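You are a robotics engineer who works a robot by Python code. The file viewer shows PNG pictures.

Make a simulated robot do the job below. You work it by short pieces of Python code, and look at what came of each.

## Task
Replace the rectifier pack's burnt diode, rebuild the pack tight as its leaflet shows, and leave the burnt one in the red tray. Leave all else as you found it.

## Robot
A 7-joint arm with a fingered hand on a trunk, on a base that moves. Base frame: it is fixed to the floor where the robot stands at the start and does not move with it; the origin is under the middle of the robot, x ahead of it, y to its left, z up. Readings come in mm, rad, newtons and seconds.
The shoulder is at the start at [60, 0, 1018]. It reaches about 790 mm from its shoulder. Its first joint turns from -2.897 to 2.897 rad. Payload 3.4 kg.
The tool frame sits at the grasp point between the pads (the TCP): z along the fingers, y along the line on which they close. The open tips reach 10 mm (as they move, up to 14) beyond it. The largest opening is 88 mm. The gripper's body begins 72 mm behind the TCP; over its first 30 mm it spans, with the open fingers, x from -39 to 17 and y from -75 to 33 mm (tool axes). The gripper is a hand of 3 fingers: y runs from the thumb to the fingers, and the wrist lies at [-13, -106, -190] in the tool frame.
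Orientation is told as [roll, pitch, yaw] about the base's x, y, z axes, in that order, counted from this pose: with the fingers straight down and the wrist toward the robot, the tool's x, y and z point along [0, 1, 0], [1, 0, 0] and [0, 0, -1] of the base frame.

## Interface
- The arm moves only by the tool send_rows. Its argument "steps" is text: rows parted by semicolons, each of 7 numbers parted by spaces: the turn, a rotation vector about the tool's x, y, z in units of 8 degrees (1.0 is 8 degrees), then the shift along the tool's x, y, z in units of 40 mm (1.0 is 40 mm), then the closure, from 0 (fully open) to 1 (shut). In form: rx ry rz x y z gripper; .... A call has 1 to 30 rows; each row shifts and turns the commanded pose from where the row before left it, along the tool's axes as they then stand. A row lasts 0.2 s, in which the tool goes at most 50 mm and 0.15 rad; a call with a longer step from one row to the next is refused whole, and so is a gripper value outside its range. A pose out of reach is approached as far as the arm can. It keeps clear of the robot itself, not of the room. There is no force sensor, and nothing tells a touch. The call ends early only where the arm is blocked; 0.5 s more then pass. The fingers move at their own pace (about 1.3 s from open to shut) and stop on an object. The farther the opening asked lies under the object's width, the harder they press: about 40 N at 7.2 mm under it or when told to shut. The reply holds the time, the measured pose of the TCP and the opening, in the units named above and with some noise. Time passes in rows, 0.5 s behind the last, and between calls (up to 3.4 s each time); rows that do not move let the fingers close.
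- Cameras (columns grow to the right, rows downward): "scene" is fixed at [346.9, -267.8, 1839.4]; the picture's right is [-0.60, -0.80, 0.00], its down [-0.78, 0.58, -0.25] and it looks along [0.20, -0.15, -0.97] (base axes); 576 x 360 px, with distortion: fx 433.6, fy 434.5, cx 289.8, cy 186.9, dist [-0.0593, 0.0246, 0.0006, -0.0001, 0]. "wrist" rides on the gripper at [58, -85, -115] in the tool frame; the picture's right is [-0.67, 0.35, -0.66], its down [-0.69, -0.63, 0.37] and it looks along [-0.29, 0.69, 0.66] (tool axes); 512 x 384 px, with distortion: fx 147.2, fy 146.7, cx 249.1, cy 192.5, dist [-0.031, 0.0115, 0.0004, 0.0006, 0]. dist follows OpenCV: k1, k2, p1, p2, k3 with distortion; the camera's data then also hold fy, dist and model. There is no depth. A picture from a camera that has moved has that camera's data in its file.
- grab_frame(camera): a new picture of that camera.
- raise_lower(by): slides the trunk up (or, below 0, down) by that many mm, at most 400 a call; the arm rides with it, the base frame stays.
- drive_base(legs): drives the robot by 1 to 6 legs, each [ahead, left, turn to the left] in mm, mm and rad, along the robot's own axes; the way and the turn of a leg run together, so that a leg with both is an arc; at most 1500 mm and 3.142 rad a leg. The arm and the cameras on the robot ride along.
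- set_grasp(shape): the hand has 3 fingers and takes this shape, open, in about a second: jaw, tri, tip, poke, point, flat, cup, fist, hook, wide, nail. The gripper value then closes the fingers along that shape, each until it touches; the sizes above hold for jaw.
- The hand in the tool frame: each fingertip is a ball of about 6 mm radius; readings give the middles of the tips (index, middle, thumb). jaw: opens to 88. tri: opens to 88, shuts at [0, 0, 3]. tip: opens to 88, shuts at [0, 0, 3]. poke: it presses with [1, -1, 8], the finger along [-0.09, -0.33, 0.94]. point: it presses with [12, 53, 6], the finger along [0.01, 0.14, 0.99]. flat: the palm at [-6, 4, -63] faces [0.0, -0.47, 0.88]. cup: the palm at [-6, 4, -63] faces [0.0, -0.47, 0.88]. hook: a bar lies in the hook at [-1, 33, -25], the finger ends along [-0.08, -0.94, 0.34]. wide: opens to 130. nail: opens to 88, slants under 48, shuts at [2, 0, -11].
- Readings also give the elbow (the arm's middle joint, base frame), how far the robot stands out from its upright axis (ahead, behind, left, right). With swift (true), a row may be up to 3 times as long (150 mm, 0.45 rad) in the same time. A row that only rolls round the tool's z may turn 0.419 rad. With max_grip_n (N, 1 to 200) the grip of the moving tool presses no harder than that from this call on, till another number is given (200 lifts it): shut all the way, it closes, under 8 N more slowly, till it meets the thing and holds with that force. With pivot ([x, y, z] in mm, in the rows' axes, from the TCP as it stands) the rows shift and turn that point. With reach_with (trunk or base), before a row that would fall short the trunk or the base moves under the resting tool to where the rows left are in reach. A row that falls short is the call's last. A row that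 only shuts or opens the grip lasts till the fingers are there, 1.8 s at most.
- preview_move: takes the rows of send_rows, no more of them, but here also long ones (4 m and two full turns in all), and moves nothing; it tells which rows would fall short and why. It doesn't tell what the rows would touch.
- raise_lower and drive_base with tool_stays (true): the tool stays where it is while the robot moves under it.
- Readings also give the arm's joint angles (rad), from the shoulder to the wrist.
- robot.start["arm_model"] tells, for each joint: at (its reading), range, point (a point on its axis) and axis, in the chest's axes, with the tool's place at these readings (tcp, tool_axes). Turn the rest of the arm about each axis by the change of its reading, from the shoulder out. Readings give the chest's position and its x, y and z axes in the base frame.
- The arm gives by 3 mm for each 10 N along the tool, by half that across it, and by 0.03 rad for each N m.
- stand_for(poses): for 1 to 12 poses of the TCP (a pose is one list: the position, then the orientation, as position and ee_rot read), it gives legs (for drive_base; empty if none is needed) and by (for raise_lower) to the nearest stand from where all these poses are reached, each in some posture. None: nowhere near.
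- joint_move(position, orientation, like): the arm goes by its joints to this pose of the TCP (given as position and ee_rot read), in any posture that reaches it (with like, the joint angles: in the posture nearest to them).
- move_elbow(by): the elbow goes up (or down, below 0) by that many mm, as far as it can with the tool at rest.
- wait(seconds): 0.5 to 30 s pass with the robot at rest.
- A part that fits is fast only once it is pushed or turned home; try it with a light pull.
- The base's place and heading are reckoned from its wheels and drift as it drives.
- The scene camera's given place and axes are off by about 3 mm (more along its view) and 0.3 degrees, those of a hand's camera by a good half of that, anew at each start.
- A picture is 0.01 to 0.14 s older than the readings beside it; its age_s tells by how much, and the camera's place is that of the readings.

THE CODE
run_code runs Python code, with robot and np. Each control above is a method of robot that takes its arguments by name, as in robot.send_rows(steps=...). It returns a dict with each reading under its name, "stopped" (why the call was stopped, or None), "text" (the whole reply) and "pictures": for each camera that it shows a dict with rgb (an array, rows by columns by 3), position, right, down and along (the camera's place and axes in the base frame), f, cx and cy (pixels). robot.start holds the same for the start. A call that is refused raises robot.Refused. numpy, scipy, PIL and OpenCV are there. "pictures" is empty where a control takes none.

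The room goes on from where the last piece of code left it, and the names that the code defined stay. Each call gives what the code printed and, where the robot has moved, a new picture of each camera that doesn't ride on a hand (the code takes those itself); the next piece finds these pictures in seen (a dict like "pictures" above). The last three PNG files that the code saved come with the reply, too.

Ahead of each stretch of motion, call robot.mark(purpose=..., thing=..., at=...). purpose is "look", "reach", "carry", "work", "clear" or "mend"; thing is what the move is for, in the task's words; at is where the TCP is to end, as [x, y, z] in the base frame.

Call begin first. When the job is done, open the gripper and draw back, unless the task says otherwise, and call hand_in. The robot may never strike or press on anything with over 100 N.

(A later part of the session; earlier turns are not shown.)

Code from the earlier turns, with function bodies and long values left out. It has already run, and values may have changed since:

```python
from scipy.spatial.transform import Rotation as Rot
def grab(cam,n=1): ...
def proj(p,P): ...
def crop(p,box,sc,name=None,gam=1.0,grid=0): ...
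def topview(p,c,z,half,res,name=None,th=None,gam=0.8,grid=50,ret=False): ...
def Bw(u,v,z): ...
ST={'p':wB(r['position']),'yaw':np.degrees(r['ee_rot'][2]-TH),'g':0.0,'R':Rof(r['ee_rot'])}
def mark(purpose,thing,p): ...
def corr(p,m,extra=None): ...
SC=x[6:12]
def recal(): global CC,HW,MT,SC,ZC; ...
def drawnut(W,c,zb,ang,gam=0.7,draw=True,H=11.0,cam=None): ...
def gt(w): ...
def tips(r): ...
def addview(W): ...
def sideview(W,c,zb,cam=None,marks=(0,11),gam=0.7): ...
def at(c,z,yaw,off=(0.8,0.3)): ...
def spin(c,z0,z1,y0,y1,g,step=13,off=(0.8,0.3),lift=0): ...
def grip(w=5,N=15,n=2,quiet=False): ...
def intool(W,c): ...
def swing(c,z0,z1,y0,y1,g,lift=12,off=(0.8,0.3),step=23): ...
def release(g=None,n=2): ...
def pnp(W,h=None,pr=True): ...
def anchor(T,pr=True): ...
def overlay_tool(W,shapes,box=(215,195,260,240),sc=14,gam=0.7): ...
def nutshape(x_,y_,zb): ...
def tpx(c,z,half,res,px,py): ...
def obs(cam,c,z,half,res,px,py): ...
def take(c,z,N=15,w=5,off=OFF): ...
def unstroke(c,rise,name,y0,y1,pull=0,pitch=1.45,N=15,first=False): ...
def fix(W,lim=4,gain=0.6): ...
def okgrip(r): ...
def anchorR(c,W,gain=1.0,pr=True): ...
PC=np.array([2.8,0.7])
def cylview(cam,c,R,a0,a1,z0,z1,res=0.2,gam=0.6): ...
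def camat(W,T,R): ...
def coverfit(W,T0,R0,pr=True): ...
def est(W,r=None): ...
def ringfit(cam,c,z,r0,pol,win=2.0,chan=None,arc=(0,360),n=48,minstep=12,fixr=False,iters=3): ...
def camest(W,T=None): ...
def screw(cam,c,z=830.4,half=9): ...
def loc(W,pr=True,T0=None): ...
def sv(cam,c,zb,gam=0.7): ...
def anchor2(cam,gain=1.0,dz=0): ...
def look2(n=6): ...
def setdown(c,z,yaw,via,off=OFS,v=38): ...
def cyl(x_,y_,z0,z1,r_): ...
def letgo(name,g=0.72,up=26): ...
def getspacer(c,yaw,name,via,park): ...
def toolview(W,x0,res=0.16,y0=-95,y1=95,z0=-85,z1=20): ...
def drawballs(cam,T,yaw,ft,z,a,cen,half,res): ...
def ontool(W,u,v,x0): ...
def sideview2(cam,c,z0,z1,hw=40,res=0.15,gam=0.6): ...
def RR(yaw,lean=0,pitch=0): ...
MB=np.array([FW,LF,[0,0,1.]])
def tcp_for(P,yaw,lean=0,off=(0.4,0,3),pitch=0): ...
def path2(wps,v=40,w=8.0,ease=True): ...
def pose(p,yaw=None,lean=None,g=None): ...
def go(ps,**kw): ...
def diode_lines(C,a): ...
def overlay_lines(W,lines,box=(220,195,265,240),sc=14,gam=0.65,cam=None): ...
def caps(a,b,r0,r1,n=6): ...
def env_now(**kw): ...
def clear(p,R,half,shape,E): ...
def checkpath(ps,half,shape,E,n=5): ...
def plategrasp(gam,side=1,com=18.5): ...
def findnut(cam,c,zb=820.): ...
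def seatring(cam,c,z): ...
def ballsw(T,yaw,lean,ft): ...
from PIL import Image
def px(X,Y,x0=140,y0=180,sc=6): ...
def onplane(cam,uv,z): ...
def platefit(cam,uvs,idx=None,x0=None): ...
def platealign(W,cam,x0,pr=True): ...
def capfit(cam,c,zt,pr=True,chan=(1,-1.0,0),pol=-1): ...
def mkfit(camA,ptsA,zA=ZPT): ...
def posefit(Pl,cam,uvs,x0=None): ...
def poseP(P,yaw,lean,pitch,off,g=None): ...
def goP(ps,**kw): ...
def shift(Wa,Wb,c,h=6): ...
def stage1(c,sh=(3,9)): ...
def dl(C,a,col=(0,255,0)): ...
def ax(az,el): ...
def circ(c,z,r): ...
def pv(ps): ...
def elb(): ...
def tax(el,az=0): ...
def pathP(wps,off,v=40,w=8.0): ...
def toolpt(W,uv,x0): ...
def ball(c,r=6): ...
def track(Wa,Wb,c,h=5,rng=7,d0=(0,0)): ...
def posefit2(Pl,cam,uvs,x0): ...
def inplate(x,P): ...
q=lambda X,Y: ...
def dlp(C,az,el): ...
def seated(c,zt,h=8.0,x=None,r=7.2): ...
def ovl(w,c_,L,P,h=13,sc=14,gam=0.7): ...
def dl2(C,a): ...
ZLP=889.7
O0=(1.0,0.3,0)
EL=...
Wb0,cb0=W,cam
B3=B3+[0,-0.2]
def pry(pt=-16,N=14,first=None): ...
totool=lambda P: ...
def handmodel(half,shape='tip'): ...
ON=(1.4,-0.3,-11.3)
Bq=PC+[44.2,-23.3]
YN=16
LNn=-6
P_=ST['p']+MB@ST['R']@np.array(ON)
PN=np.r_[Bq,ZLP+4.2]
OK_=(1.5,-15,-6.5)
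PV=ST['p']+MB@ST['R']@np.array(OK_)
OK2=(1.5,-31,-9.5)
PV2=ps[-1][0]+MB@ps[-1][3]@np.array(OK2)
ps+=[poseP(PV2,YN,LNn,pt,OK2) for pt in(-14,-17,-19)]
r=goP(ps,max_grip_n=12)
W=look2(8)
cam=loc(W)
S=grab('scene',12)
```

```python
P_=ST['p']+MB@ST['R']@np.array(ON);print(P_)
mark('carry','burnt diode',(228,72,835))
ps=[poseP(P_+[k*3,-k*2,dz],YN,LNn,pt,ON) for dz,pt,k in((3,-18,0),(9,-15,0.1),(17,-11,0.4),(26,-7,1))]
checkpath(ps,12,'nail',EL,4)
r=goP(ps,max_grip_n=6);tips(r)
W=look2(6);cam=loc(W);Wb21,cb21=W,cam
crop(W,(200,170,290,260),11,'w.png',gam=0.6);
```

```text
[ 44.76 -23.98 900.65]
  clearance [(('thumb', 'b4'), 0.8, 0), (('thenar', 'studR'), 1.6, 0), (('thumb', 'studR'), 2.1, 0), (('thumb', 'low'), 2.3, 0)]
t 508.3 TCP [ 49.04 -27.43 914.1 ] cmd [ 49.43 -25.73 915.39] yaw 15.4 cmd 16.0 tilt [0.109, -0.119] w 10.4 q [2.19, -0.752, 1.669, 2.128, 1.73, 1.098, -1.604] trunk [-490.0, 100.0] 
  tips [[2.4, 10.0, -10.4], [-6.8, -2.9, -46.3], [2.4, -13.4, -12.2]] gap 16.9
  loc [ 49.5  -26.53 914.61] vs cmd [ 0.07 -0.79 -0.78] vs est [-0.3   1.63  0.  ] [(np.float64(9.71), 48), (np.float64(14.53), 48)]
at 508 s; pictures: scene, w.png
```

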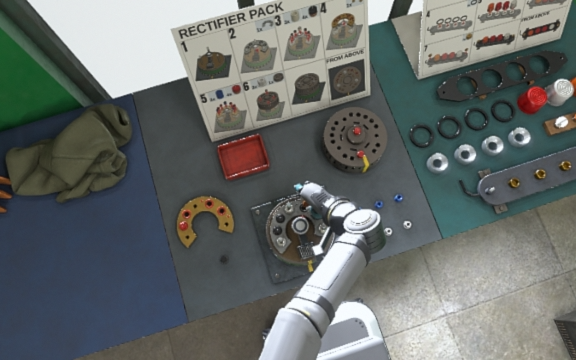

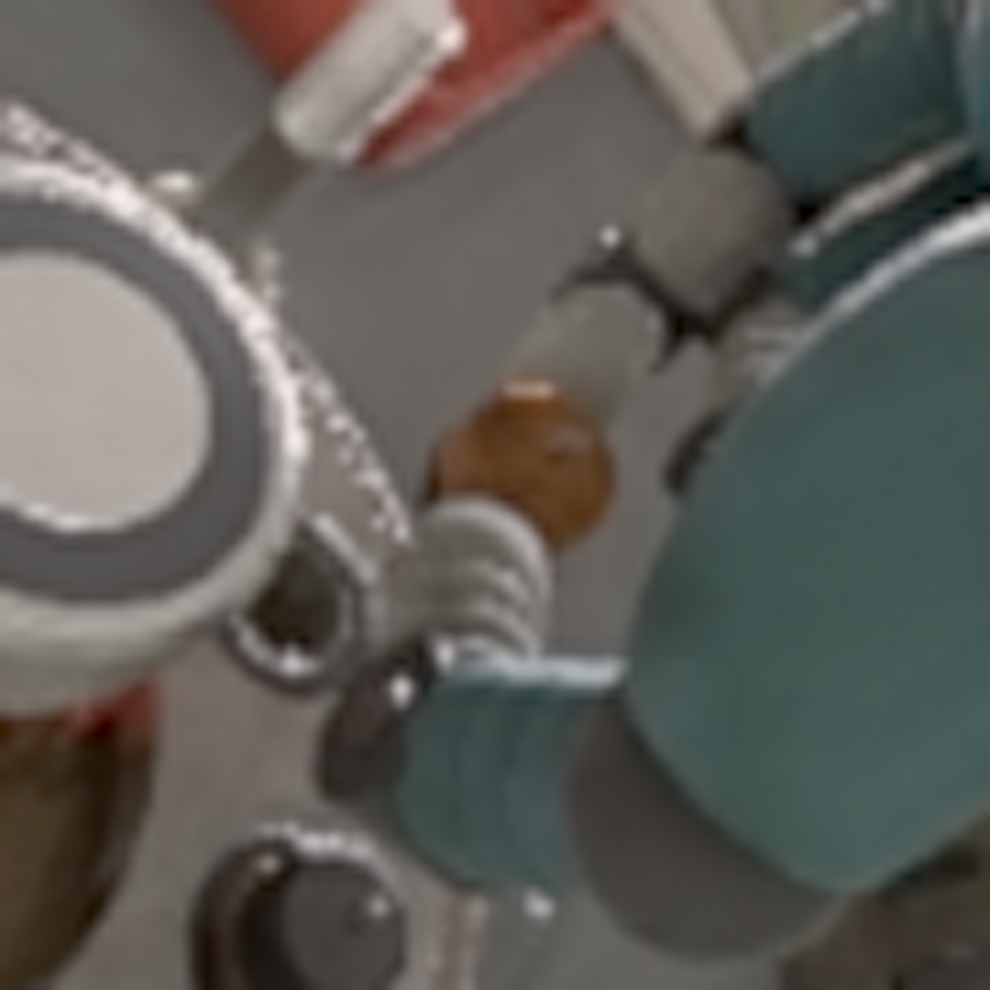

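```python
S=grab('scene',12);cS=corr(S,SC)
a=topview(cS,Bw(228,72,0),842,80,0.25,None,grid=20);b=topview(cS,Bw(228,72,0),823,80,0.25,None,grid=20)
Image.fromarray(np.concatenate([a,b],1)).save('t.png')
TR=np.array([226,72.])
ps=pathP([(np.r_[85,-35,965],22,-4,-3,None),(np.r_[190,50,930],62,0,0,None),(np.r_[TR,875],80,0,0,None),(np.r_[TR,840],80,0,0,None,15)],ON)
EL2=dict(EL);EL2.pop('tray');print(len(ps),pv(ps));checkpath(ps,12,'nail',EL2,5)
```

```text
13 would fall short: row 9, 10 (row 9: joint 1 at its end (1 is at the shoulder); short by 24.0 mm and 0.122 rad; no clear posture reaches the last pose from here; it does with the base 100.0 mm ahead and 0.0 to the left; it does with the tool turned by [-0.262, -0.454, 0.0] rad about the base axes; with reach_with the robot looks for a place from which the rows are in reach)
  clearance [(('index', 'table'), 13.9, 12), (('thumb', 'table'), 14.6, 12), (('thumb', 'bearing'), 22.5, 0), (('middle', 'table'), 25.2, 12), (('thumb', 'studR'), 26.3, 0)]
at 508 s; pictures: scene, t.png
```

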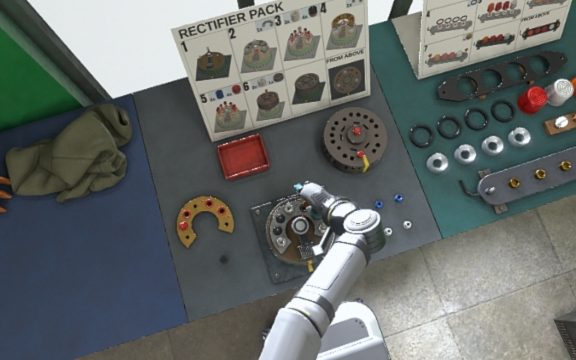

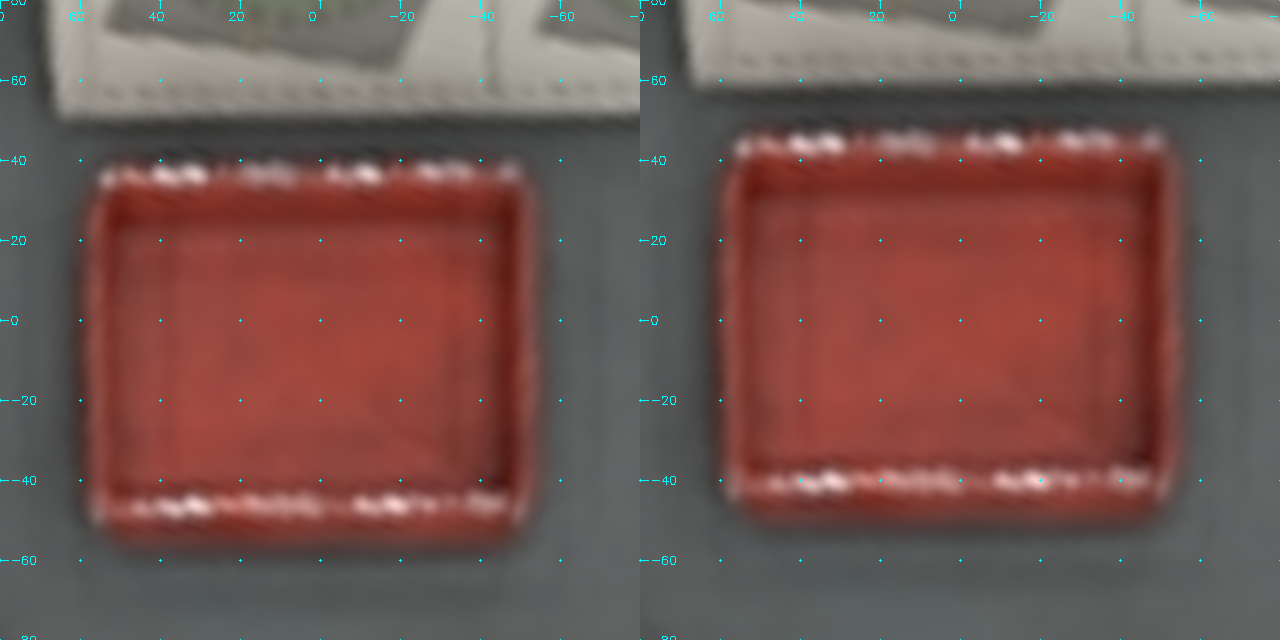

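```python
TR=np.array([219,72.])
for yw,ln,pt in((52,0,0),(52,8,0),(48,8,-4),(50,14,0)):
    ps=pathP([(np.r_[85,-35,965],22,-4,-3,None),(np.r_[185,48,930],42,ln*0.7,pt,None),(np.r_[TR,878],yw,ln,pt,None),(np.r_[TR,830],yw,ln,pt,None,15)],ON)
    print(yw,ln,pt,len(ps),pv(ps)[:160])
```

```text
52 0 0 11 every row is in reach
52 8 0 11 every row is in reach
48 8 -4 11 every row is in reach
50 14 0 11 every row is in reach
at 508 s; pictures: scene
```

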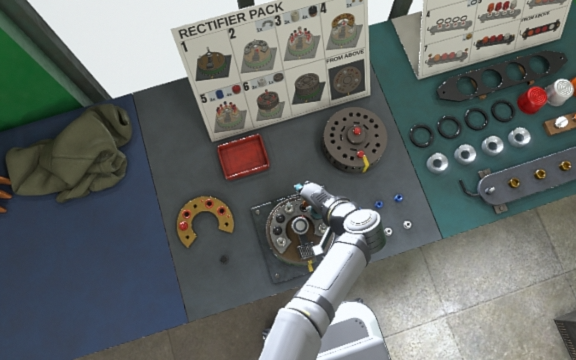

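```python
YT=53
ps=pathP([(np.r_[85,-35,962],22,-4,-3,None),(np.r_[185,48,930],42,0,0,None),(np.r_[TR,878],YT,0,0,None),(np.r_[TR,838],YT,0,0,None,15)],ON)
mark('carry','burnt diode',tcp_for(np.r_[TR,831],YT,0,ON))
r=goP(ps);tips(r)
W=look2(6);cam=camest(W);Wt0,ct0=W,cam;print(W['est']-W['cmd'])
crop(W,(185,150,315,290),7,'w.png',gam=0.7);
```

```text
t 511.0 TCP [221.61  71.07 825.4 ] cmd [220.3  71.4 826.7] yaw 52.7 cmd 53.0 tilt [-0.002, -0.005] w 8.8 q [2.8, -1.325, 2.117, 0.84, 1.676, 1.225, -1.471] trunk [-490.0, 100.0] 
  tips [[1.9, 10.6, -9.8], [-6.8, -2.9, -46.3], [0.8, -13.1, -11.0]] gap 16.9
[-0.06 -0.33 -0.37]
at 511 s; pictures: scene, w.png
```

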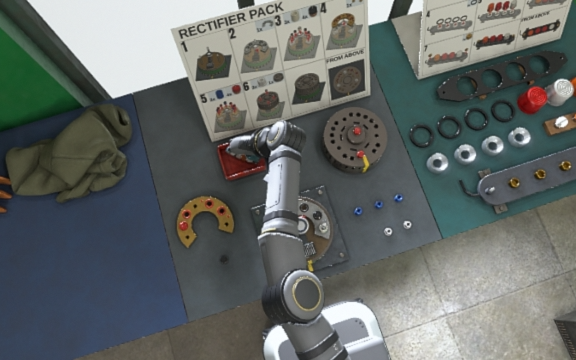

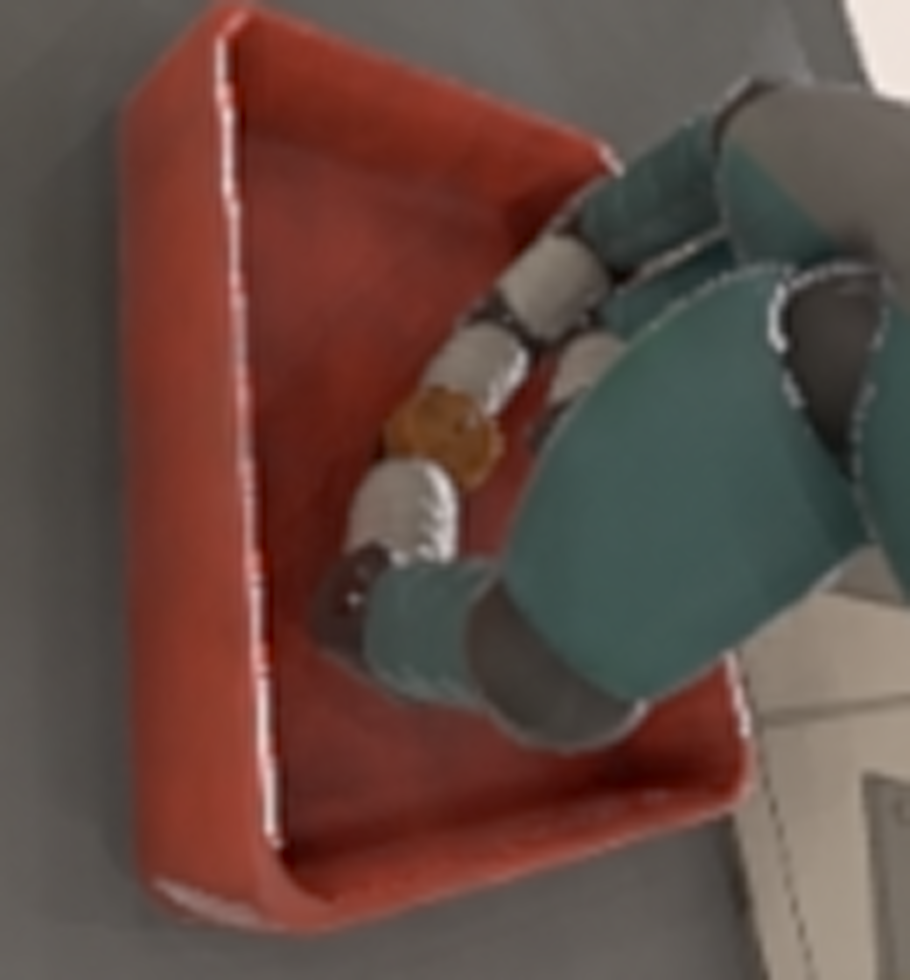

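```python
r=goP([poseP(np.r_[TR,z],YT,0,0,ON) for z in(834,831.5,830.8)]);tips(r)
mark('clear','burnt diode',np.r_[TR,890])
r=goP([poseP(np.r_[TR,830.8],YT,0,0,ON,0.77)]*2,quiet=True);tips(r)
r=goP([poseP(np.r_[TR+[-k,0],z],YT,0,0,ON) for z,k in((836,0),(850,0),(872,0),(893,4),(905,10))]);tips(r)
W=look2(6);cam=camest(W);Wt1,ct1=W,cam
crop(W,(150,150,300,300),6,'w.png',gam=0.7);
```

```text
t 512.2 TCP [219.94  70.07 821.4 ] cmd [220.3  71.4 819.5] yaw 52.7 cmd 53.0 tilt [-0.002, -0.007] w 9.7 q [2.805, -1.335, 2.121, 0.834, 1.682, 1.218, -1.477] trunk [-490.0, 100.0] 
  tips [[2.7, 8.7, -10.4], [-6.8, -2.9, -46.3], [0.8, -13.1, -11.0]] gap 16.0
  tips [[1.6, 14.8, -10.3], [-6.8, -2.9, -46.3], [2.6, -16.8, -11.8]] gap 22.8
t 515.1 TCP [209.98  70.12 894.2 ] cmd [210.3  71.4 893.7] yaw 52.7 cmd 53.0 tilt [-0.004, -0.007] w 20.6 q [2.749, -1.19, 2.054, 0.913, 1.621, 1.318, -1.428] trunk [-490.0, 100.0] 
  tips [[2.2, 15.7, -9.6], [-7.1, -3.0, -40.1], [2.6, -16.8, -11.8]] gap 23.1
at 515 s; pictures: scene, w.png
```

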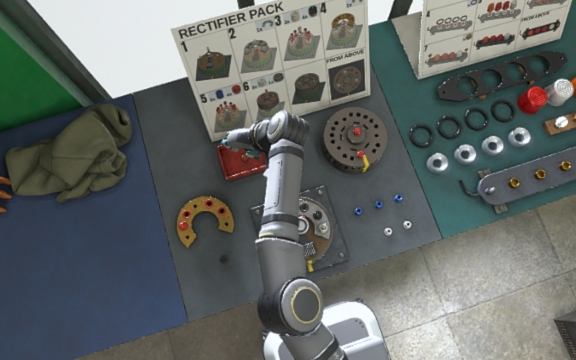

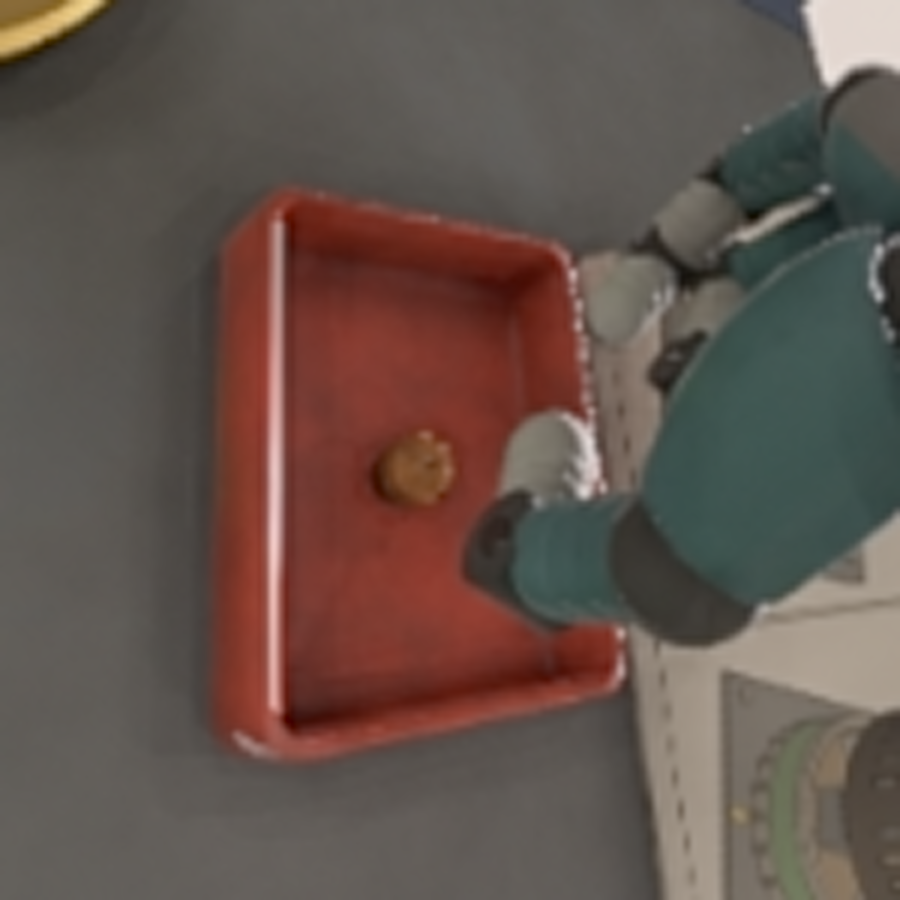

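```python
SPR=np.array([-2,187.]);YB=38
mark('reach','spare diode',np.r_[SPR,835])
r=robot.set_grasp(shape='tri');LAST=r;ST['g']=0
ps=pathP([(np.r_[120,135,905],47,0,0,0.45),(np.r_[SPR+[12,-5],880],YB,0,0,0.74),(np.r_[SPR,853],YB,0,0,0.74,18)],O0)
print(len(ps),pv(ps));checkpath(ps,20,'tri',EL,4)
r=goP(ps);tips(r)
W=look2(10);cam=camest(W);Wu0,cu0=W,cam;print(W['est']-W['cmd'])
def standing(c,z0):
    return [(circ(c,z0,5.8),(255,255,255)),(circ(c,z0+6,7.7),(0,255,255)),(circ(c,z0+15.3,6.8),(0,255,0)),(np.array([np.r_[c,z0+15.3],np.r_[c,z0+20.3]]),(255,255,0))]
Image.fromarray(np.concatenate([ovl(W,cam,standing(SPR,820),np.r_[SPR,830],16,16,0.5),ovl(W,cam,[],np.r_[SPR,830],16,16,0.5)],1)).save('w.png')
```

```text
9 every row is in reach
  clearance [(('middle', 'brass'), 0.9, 8), (('index', 'brass'), 7.5, 8), (('index', 'spare'), 9.5, 8), (('middle', 'spare'), 10.2, 8)]
t 518.5 TCP [ -1.63 184.88 852.6 ] cmd [ -1.62 186.03 853.  ] yaw 38.1 cmd 38.0 tilt [-0.001, -0.003] w 23.7 q [1.635, -0.792, 1.806, 2.189, 1.773, 0.824, -1.574] trunk [-490.0, 100.0] 
  tips [[6.8, 16.6, 2.9], [-7.2, 15.7, 2.5], [-0.4, -15.4, 1.5]] gap 31.5
[-0.47 -0.39  0.67]
at 518 s; pictures: scene, w.png
```

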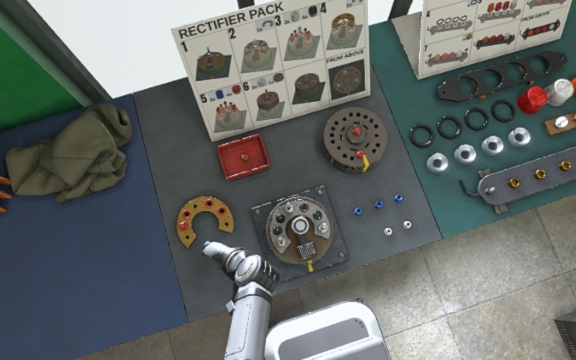

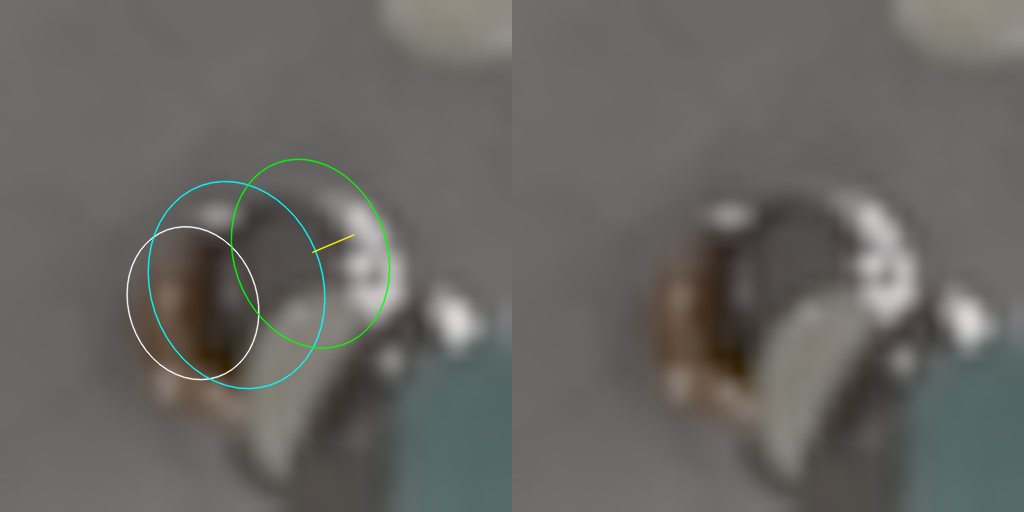

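```python
def ovlpx(c_,P,X,Y,h=16,sc=16):
    u=np.round(proj(c_,Bw(*P))).astype(int);return np.array([X/sc+u[0]-h-.5,Y/sc+u[1]-h-.5])
Ps=onplane(cam,ovlpx(cam,np.r_[SPR,830],360,266),840.3);print(Ps)
SPR2=Ps[:2].copy()
Image.fromarray(ovl(W,cam,standing(SPR2,820),np.r_[SPR,830],16,16,0.5)).save('a.png')
ST['p']=ST['p']+(W['est']-W['cmd'])*[1,1,0]
ZS=835.0
r=goP([poseP(np.r_[SPR2,z],YB,0,0,O0) for z in(847,840,ZS+1,ZS)],quiet=True)
r=goP([poseP(np.r_[SPR2,ZS],YB,0,0,O0,gt(5))]*2,max_grip_n=7);tips(r)
W=look2(10);Wu1,cu1=W,camest(W);print(W['est'])
mark('carry','spare diode',np.r_[Bq,ZLP+12])
r=goP([poseP(np.r_[SPR2,z],YB,0,0,O0) for z in(839,850,862)]);tips(r)
W=look2(16);Wu2=W
Image.fromarray(np.concatenate([crop(w,(220,198,256,234),16,gam=0.5) for w in(Wu1,Wu2)],1)).save('w.png')
```

```text
[ -2.32 184.82 840.3 ]
t 521.1 TCP [ -1.41 182.41 836.7 ] cmd [ -1.94 183.84 835.  ] yaw 38.2 cmd 38.0 tilt [-0.001, -0.003] w 7.8 q [1.679, -0.824, 1.862, 2.194, 1.847, 0.827, -1.634] trunk [-490.0, 100.0] 
  tips [[7.4, 8.8, 3.1], [-6.5, 7.7, 3.2], [-0.5, -12.2, 2.4]] gap 20.4
[ -1.74 183.39 837.1 ]
t 522.2 TCP [ -1.68 183.17 861.2 ] cmd [ -1.94 183.84 862.  ] yaw 38.2 cmd 38.0 tilt [-0.002, -0.001] w 8.4 q [1.62, -0.773, 1.775, 2.187, 1.731, 0.829, -1.552] trunk [-490.0, 100.0] 
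  tips [[7.4, 8.8, 3.1], [-8.2, 8.0, 3.0], [-0.5, -12.2, 2.4]] gap 20.6
at 522 s; pictures: scene, a.png, w.png
```

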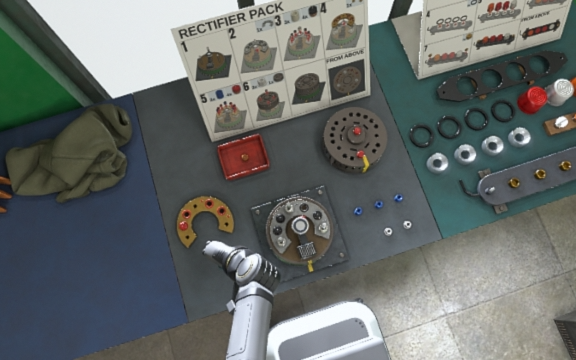

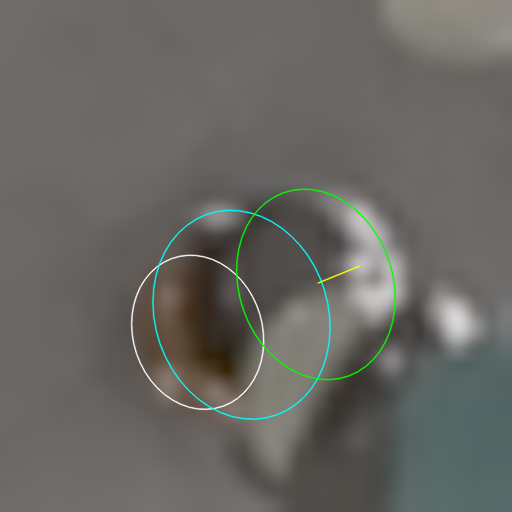

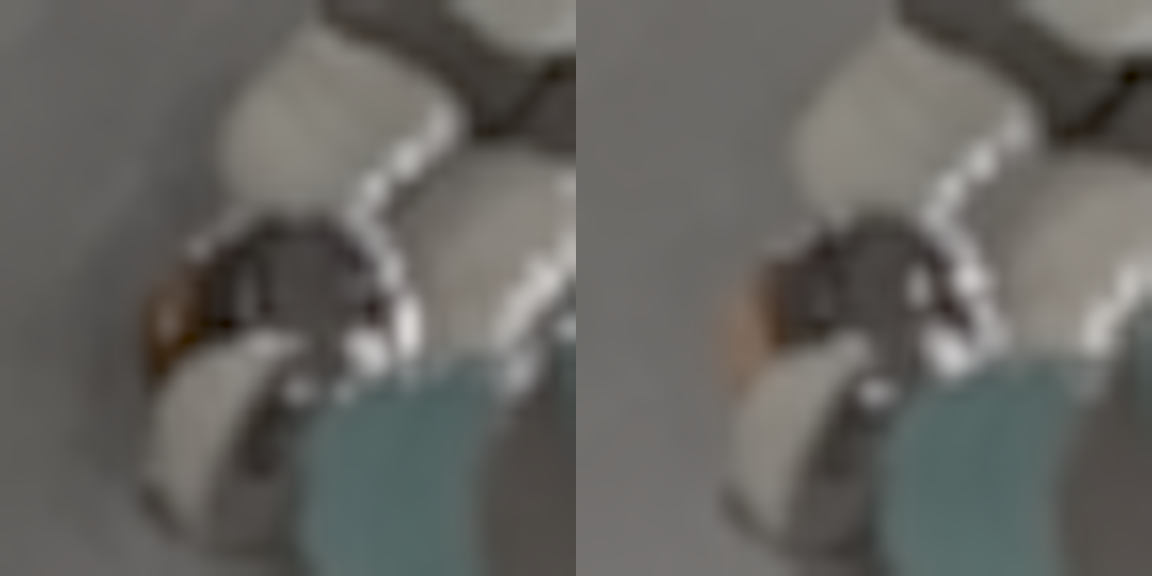

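```python
def inhand(c,zb,tilt=(0,0)):
    R_=Rot.from_euler('xy',tilt,degrees=True).as_matrix();o=np.r_[c,3.]
    L=[(circ((0,0),zb-3,5.8),(255,255,255)),(circ((0,0),zb-9,7.6),(0,255,255)),(circ((0,0),zb-18.3,6.9),(0,255,0)),(np.array([[0,0,zb-18.3],[0,0,zb-23.3]]),(255,255,0))]
    return [(P@R_.T+o,col) for P,col in L]
ims=[overlay_lines(Wu2,inhand(c,zb,t),(224,203,252,229),15,0.5) for c,zb,t in(((1,0.3),17,(0,0)),((0.5,-0.7),17,(0,0)),((0,-1),16,(0,0)))]
ims2=[overlay_lines(Wu1,inhand(c,zb,t),(224,203,252,229),15,0.5) for c,zb,t in(((1,0.3),17,(0,0)),((0.5,-0.7),17,(0,0)),((0,-1),16,(0,0)))]
Image.fromarray(np.concatenate([np.concatenate(ims,1),np.concatenate(ims2,1)],0)).save('w.png')
```

```text
at 522 s; pictures: w.png
```

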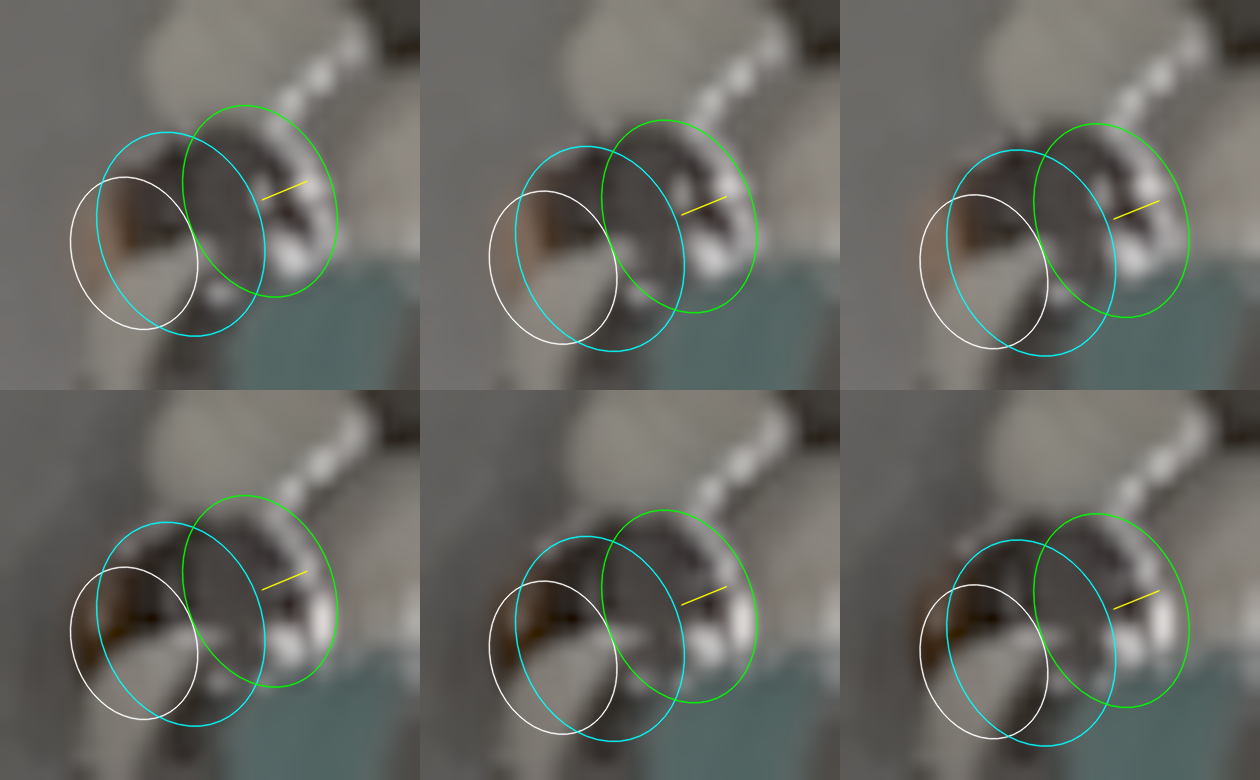

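```python
OD=(0.6,-0.5,17)
ps=pathP([(np.r_[5,160,905],YB,0,0,None),(np.r_[35,60,958],YB,0,0,None),(np.r_[Bq+[1,-1],950],YB,0,0,None,30),(np.r_[Bq,920],YB,0,0,None,25),(np.r_[Bq,ZLP+9],YB,0,0,None,12)],OD)
print(len(ps),pv(ps));checkpath(ps,11,'tri',EL,4)
for q_ in ps: print(np.round(q_[0]-[0,0,17]),end=' ')
```

```text
12 every row is in reach
  clearance [(('index', 'studB'), 3.8, 11), (('index', 'cB'), 7.9, 11), (('thumb', 'pit'), 14.8, 11), (('thumb', 'b4'), 15.2, 11)]
[ -0. 180. 863.] [  4. 165. 898.] [ 13. 139. 925.] [ 23. 108. 944.] [ 33.  73. 956.] [ 39.  42. 958.] [ 43.  14. 957.] [ 47. -14. 954.] [ 48. -23. 935.] [ 48. -23. 916.] [ 48. -23. 904.] [ 48. -23. 899.]
at 522 s; pictures: scene
```

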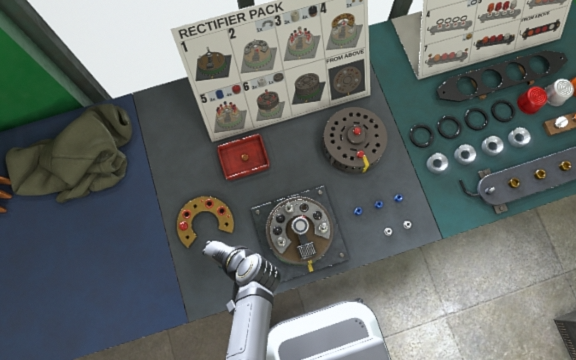

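```python
r=goP(ps);tips(r)
W=look2(12);cam=loc(W);Wu3,cu3=W,cam
sr=ringfit(cam,Bq,ZLP,10.4,1,2.0,arc=(90,270),minstep=8);print(sr)
Rb=MB@ST['R'];tw=lambda L:[(P@Rb.T+cam['true'],c) for P,c in L]
L=tw(inhand((0.6,-0.5),17))+[(circ(Bq,ZLP,10.4),(255,0,255)),(circ(Bq,ZLP,6.1),(255,0,255))]
Image.fromarray(np.concatenate([overlay_lines(W,L,(212,200,254,240),15,0.5,cam),crop(W,(212,200,254,240),15,gam=0.5)],1)).save('w.png')
topview(cam,Bw(*PC,0),ZLP,80,0.16,'t.png',grid=20);print(cam['true']+Rb@np.array(OD))
```

```text
t 524.9 TCP [ 48.24 -23.9  914.6 ] cmd [ 47.76 -22.76 915.7 ] yaw 38.2 cmd 38.0 tilt [-0.001, -0.003] w 9.9 q [2.347, -0.661, 1.831, 1.95, 1.438, 1.162, -1.791] trunk [-490.0, 100.0] 
  tips [[7.4, 8.8, 3.1], [-8.2, 8.0, 3.0], [-0.5, -12.2, 2.4]] gap 20.6
  loc [ 48.48 -22.65 914.87] vs cmd [ 0.71  0.12 -0.83] vs est [0.22 1.02 0.  ] [(np.float64(9.66), 48), (np.float64(14.59), 48)]
(array([ 46.05, -22.67]), np.float64(10.22594310650457), np.float64(0.013000124982933237), 48)
[ 47.71 -22.48 897.87]
at 525 s; pictures: scene, w.png, t.png
```

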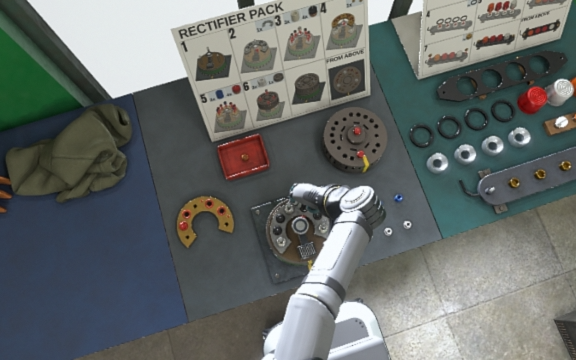

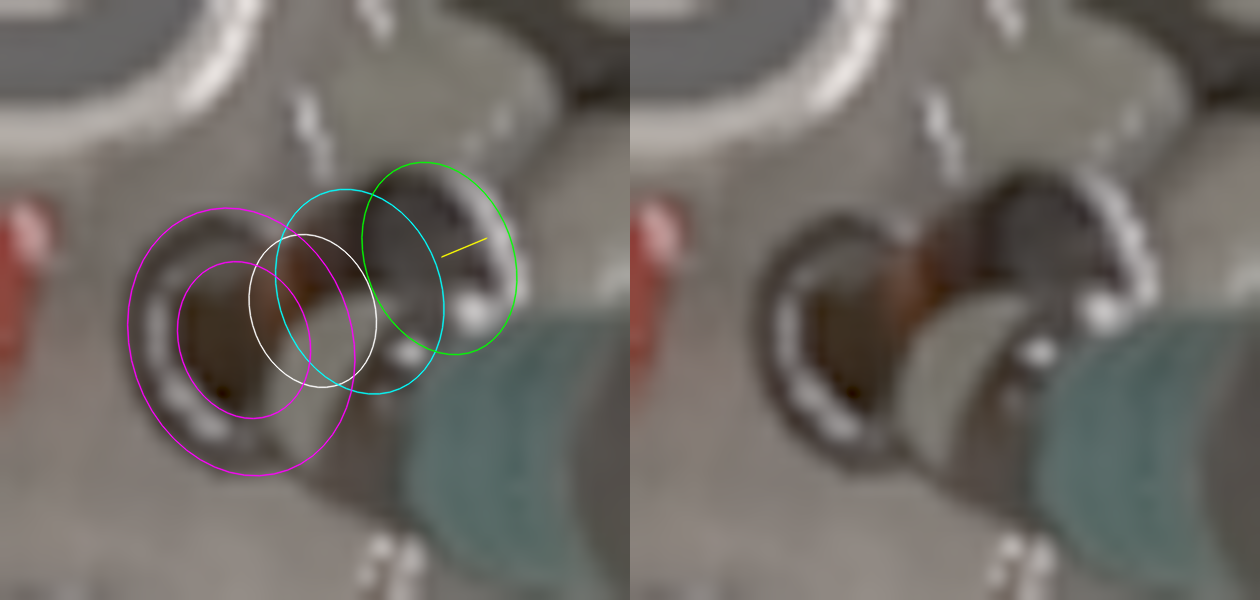

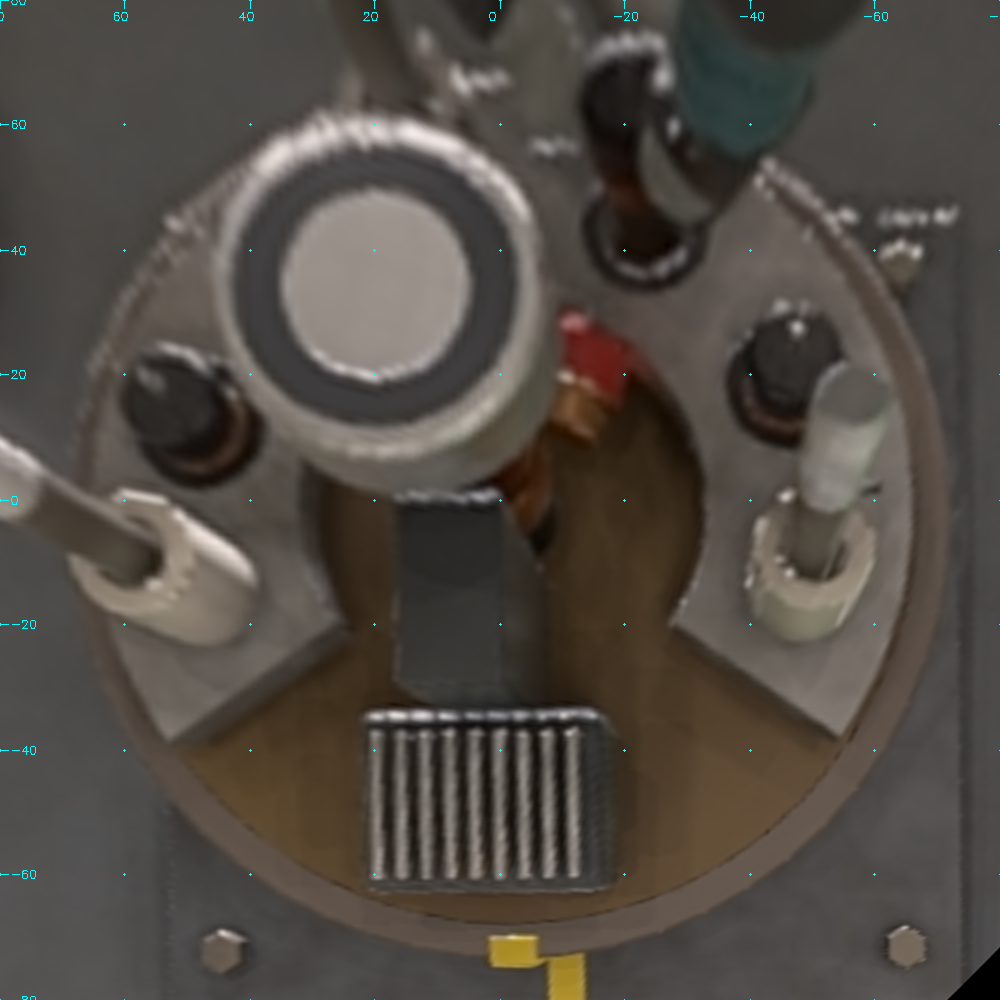

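```python
anchor2(cam,1.0)
SE=np.array([46.5,-22.6])
mark('work','spare diode',tcp_for(np.r_[SE,ZLP-6],YB,0,OD))
r=goP([poseP(np.r_[SE,ZLP+dz],YB,0,0,OD) for dz in(6,3,1,-1,-3,-4.5,-5.5)]);tips(r)
W=look2(12);cam=loc(W);Wu4,cu4=W,cam;print(cam['true']+Rb@np.array(OD)-[0,0,ZLP])
Image.fromarray(np.concatenate([crop(w,(220,198,256,234),16,gam=0.5) for w in(Wu3,Wu4)],1)).save('w.png')
```

```text
t 526.8 TCP [ 48.47 -23.93 904.5 ] cmd [ 47.26 -22.76 901.2 ] yaw 38.1 cmd 38.0 tilt [-0.001, -0.003] w 10.4 q [2.368, -0.679, 1.859, 1.962, 1.468, 1.15, -1.822] trunk [-490.0, 100.0] 
  tips [[7.4, 8.8, 3.1], [-8.2, 8.0, 3.0], [-0.5, -12.2, 2.4]] gap 20.6
  loc [ 46.79 -23.41 904.55] vs cmd [-0.47 -0.65  3.35] vs est [-1.66  0.68  0.  ] [(np.float64(9.81), 48), (np.float64(14.68), 48)]
[ 46.03 -23.25  -2.15]
at 527 s; pictures: scene, w.png
```

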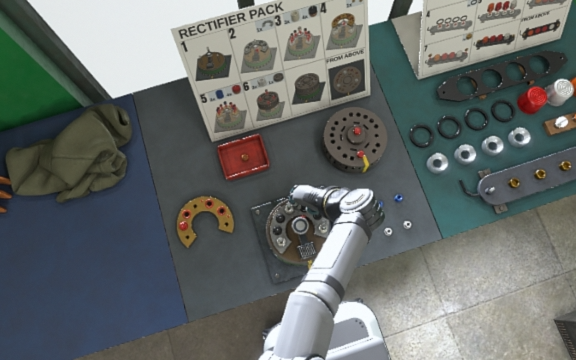

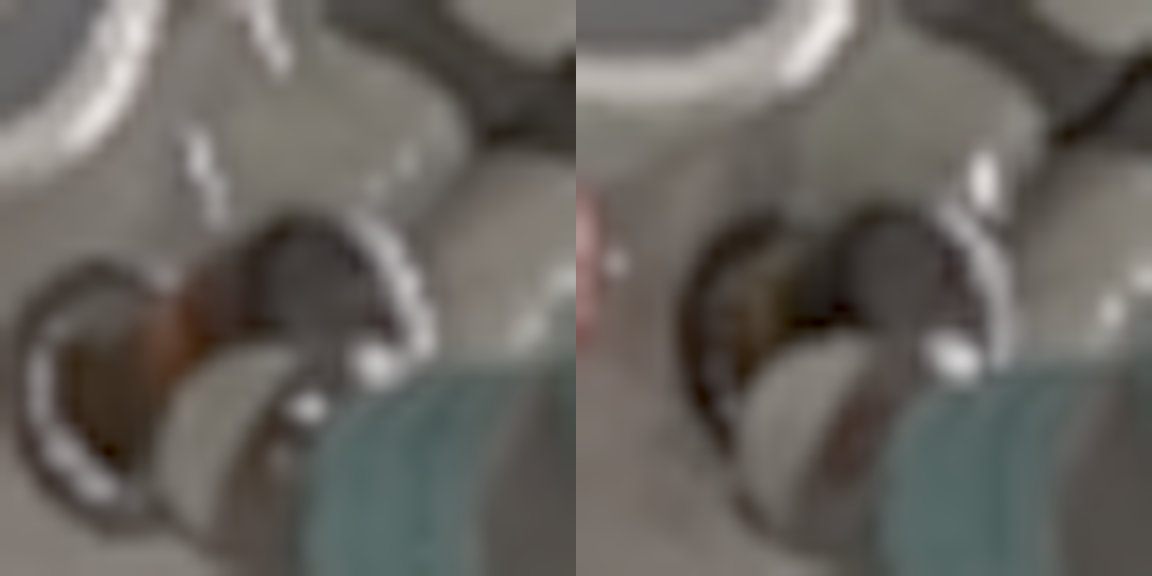

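```python
r=goP([poseP(np.r_[SE,ZLP+dz],YB,0,0,OD) for dz in(-7,-8.5,-9.5)]);tips(r)
W=look2(12);cam=loc(W);Wu5,cu5=W,cam;print(cam['true']+Rb@np.array(OD)-[0,0,ZLP])
Image.fromarray(np.concatenate([crop(w,(220,198,256,234),16,gam=0.5) for w in(Wu4,Wu5)],1)).save('w.png')
```

```text
t 527.7 TCP [ 48.31 -23.77 901.2 ] cmd [ 47.26 -22.76 897.2 ] yaw 38.4 cmd 38.0 tilt [-0.002, -0.008] w 10.3 q [2.37, -0.681, 1.864, 1.969, 1.477, 1.147, -1.831] trunk [-490.0, 100.0] 
  tips [[7.4, 8.8, 3.1], [-8.2, 8.0, 3.0], [-0.5, -12.2, 2.4]] gap 20.6
  loc [ 46.54 -22.96 901.61] vs cmd [-0.72 -0.2   4.41] vs est [-0.64  0.49  0.  ] [(np.float64(9.74), 48), (np.float64(14.68), 47)]
[ 45.78 -22.8   -5.09]
at 528 s; pictures: scene, w.png
```

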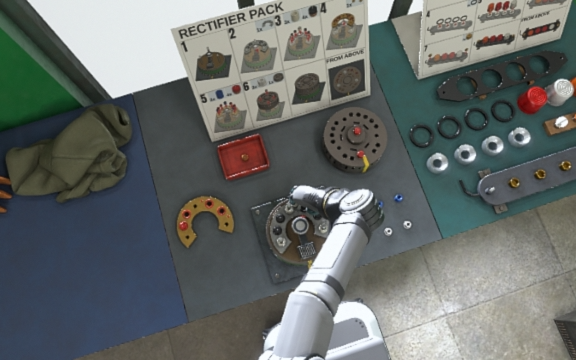

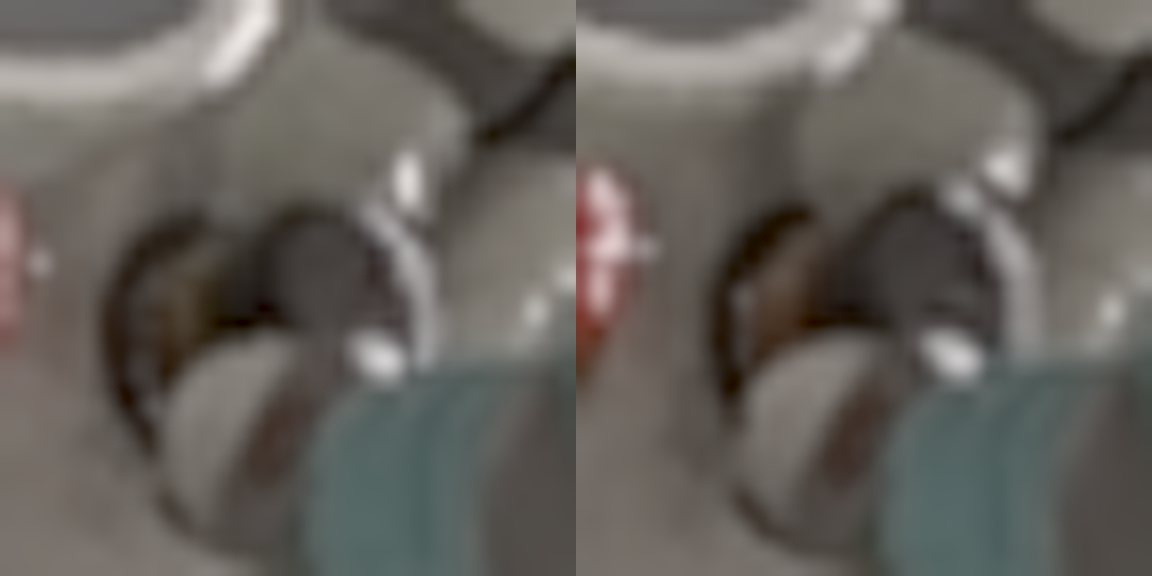

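```python
mark('clear','spare diode',np.r_[SE,955])
r=goP([poseP(np.r_[SE,ZLP+dz],YB,0,0,OD) for dz in(-6,)]+[poseP(np.r_[SE,ZLP-5],YB,0,0,OD,0.76)]*2,quiet=True)
r=goP([poseP(np.r_[SE,ZLP+dz],YB,0,0,OD,0.76) for dz in(-1,8)],quiet=True)
W=look2(16);cam=loc(W);Wu6,cu6=W,cam
r=goP([poseP(np.r_[SE+[k,-k],ZLP+dz],YB,0,0,OD,0.76) for dz,k in((18,0),(35,1),(46,2))]);
r=robot.set_grasp(shape='poke');LAST=r;ST['g']=0;tips(r);print(r['width'])
W=look2(8);cam=loc(W);Wu7,cu7=W,cam
crop(W,(190,170,310,280),8,'a.png',gam=0.6)
im2=[sideview2(c_,c,880,910,16,32/442.,0.5)[:,:442] for c_,c in((cb0,B3),(cu6,SE),(cu6,PC+[18.6,-46.6]))]
Image.fromarray(np.concatenate(im2,1)).save('w.png')
```

```text
loc [ 46.81 -22.5  915.82] vs cmd [-0.46  0.27  1.12] vs est [-0.88  0.93  0.  ] [(np.float64(9.74), 48), (np.float64(14.76), 48)]
t 531.2 TCP [ 48.83 -25.6  952.1 ] cmd [ 49.26 -24.76 952.7 ] yaw 38.2 cmd 38.0 tilt [-0.002, -0.003] w 21.6 q [2.299, -0.613, 1.747, 1.895, 1.347, 1.204, -1.698] trunk [-490.0, 100.0] 
  tips [[0.2, 2.7, 3.2], [-8.4, -1.6, -37.3], [11.8, 1.9, -31.1]] gap -1.3
0.0
  loc [ 48.29 -24.87 952.61] vs cmd [-0.97 -0.11 -0.09] vs est [-0.68  0.07  0.  ] [(np.float64(9.72), 48), (np.float64(14.8), 48)]
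at 533 s; pictures: scene, a.png, w.png
```

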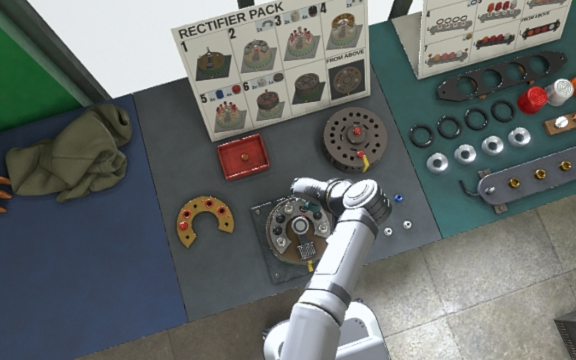

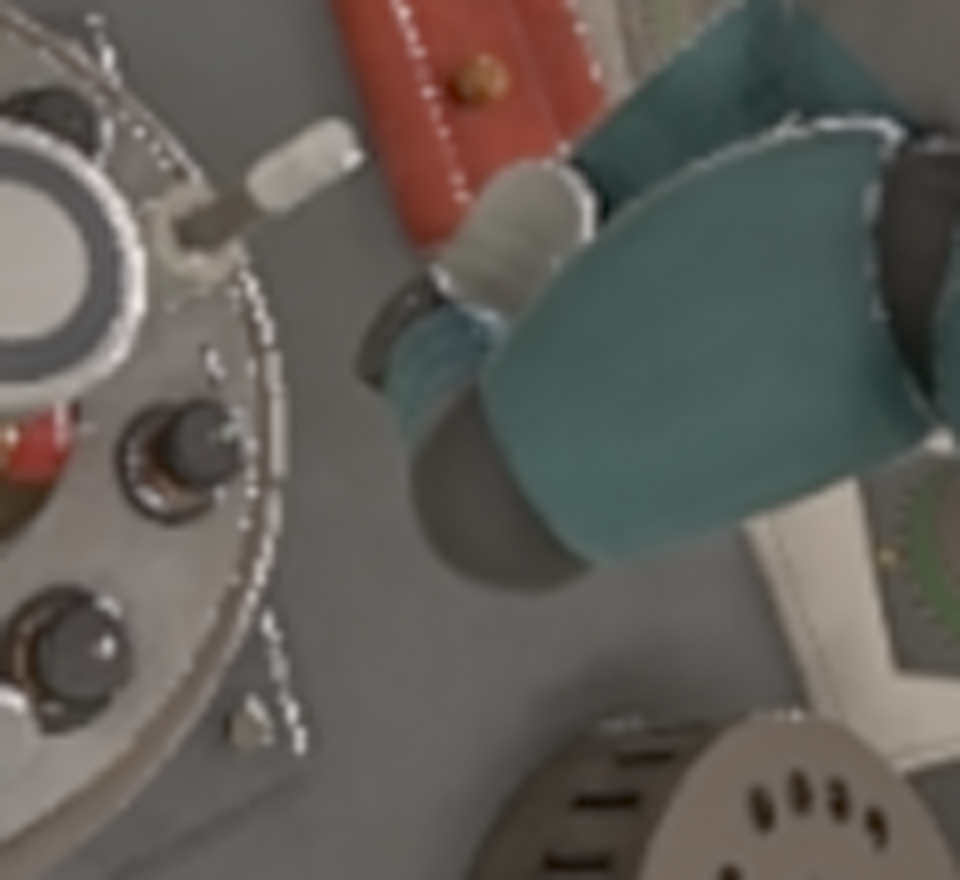

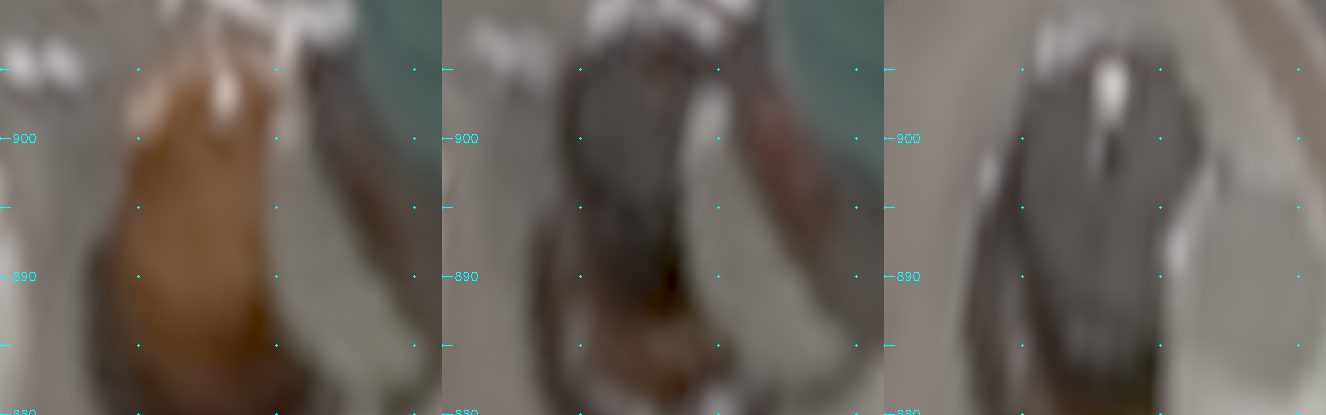

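```python
import inspect
W=look2(6);cam=loc(W)
Image.fromarray(crop(W,(0,0,512,384),2,gam=0.7)).save('a.png')
```

```text
  loc [ 48.28 -24.88 952.61] vs cmd [-0.98 -0.11 -0.09] vs est [-0.69  0.07  0.  ] [(np.float64(9.72), 48), (np.float64(14.79), 48)]
at 533 s; pictures: a.png
```

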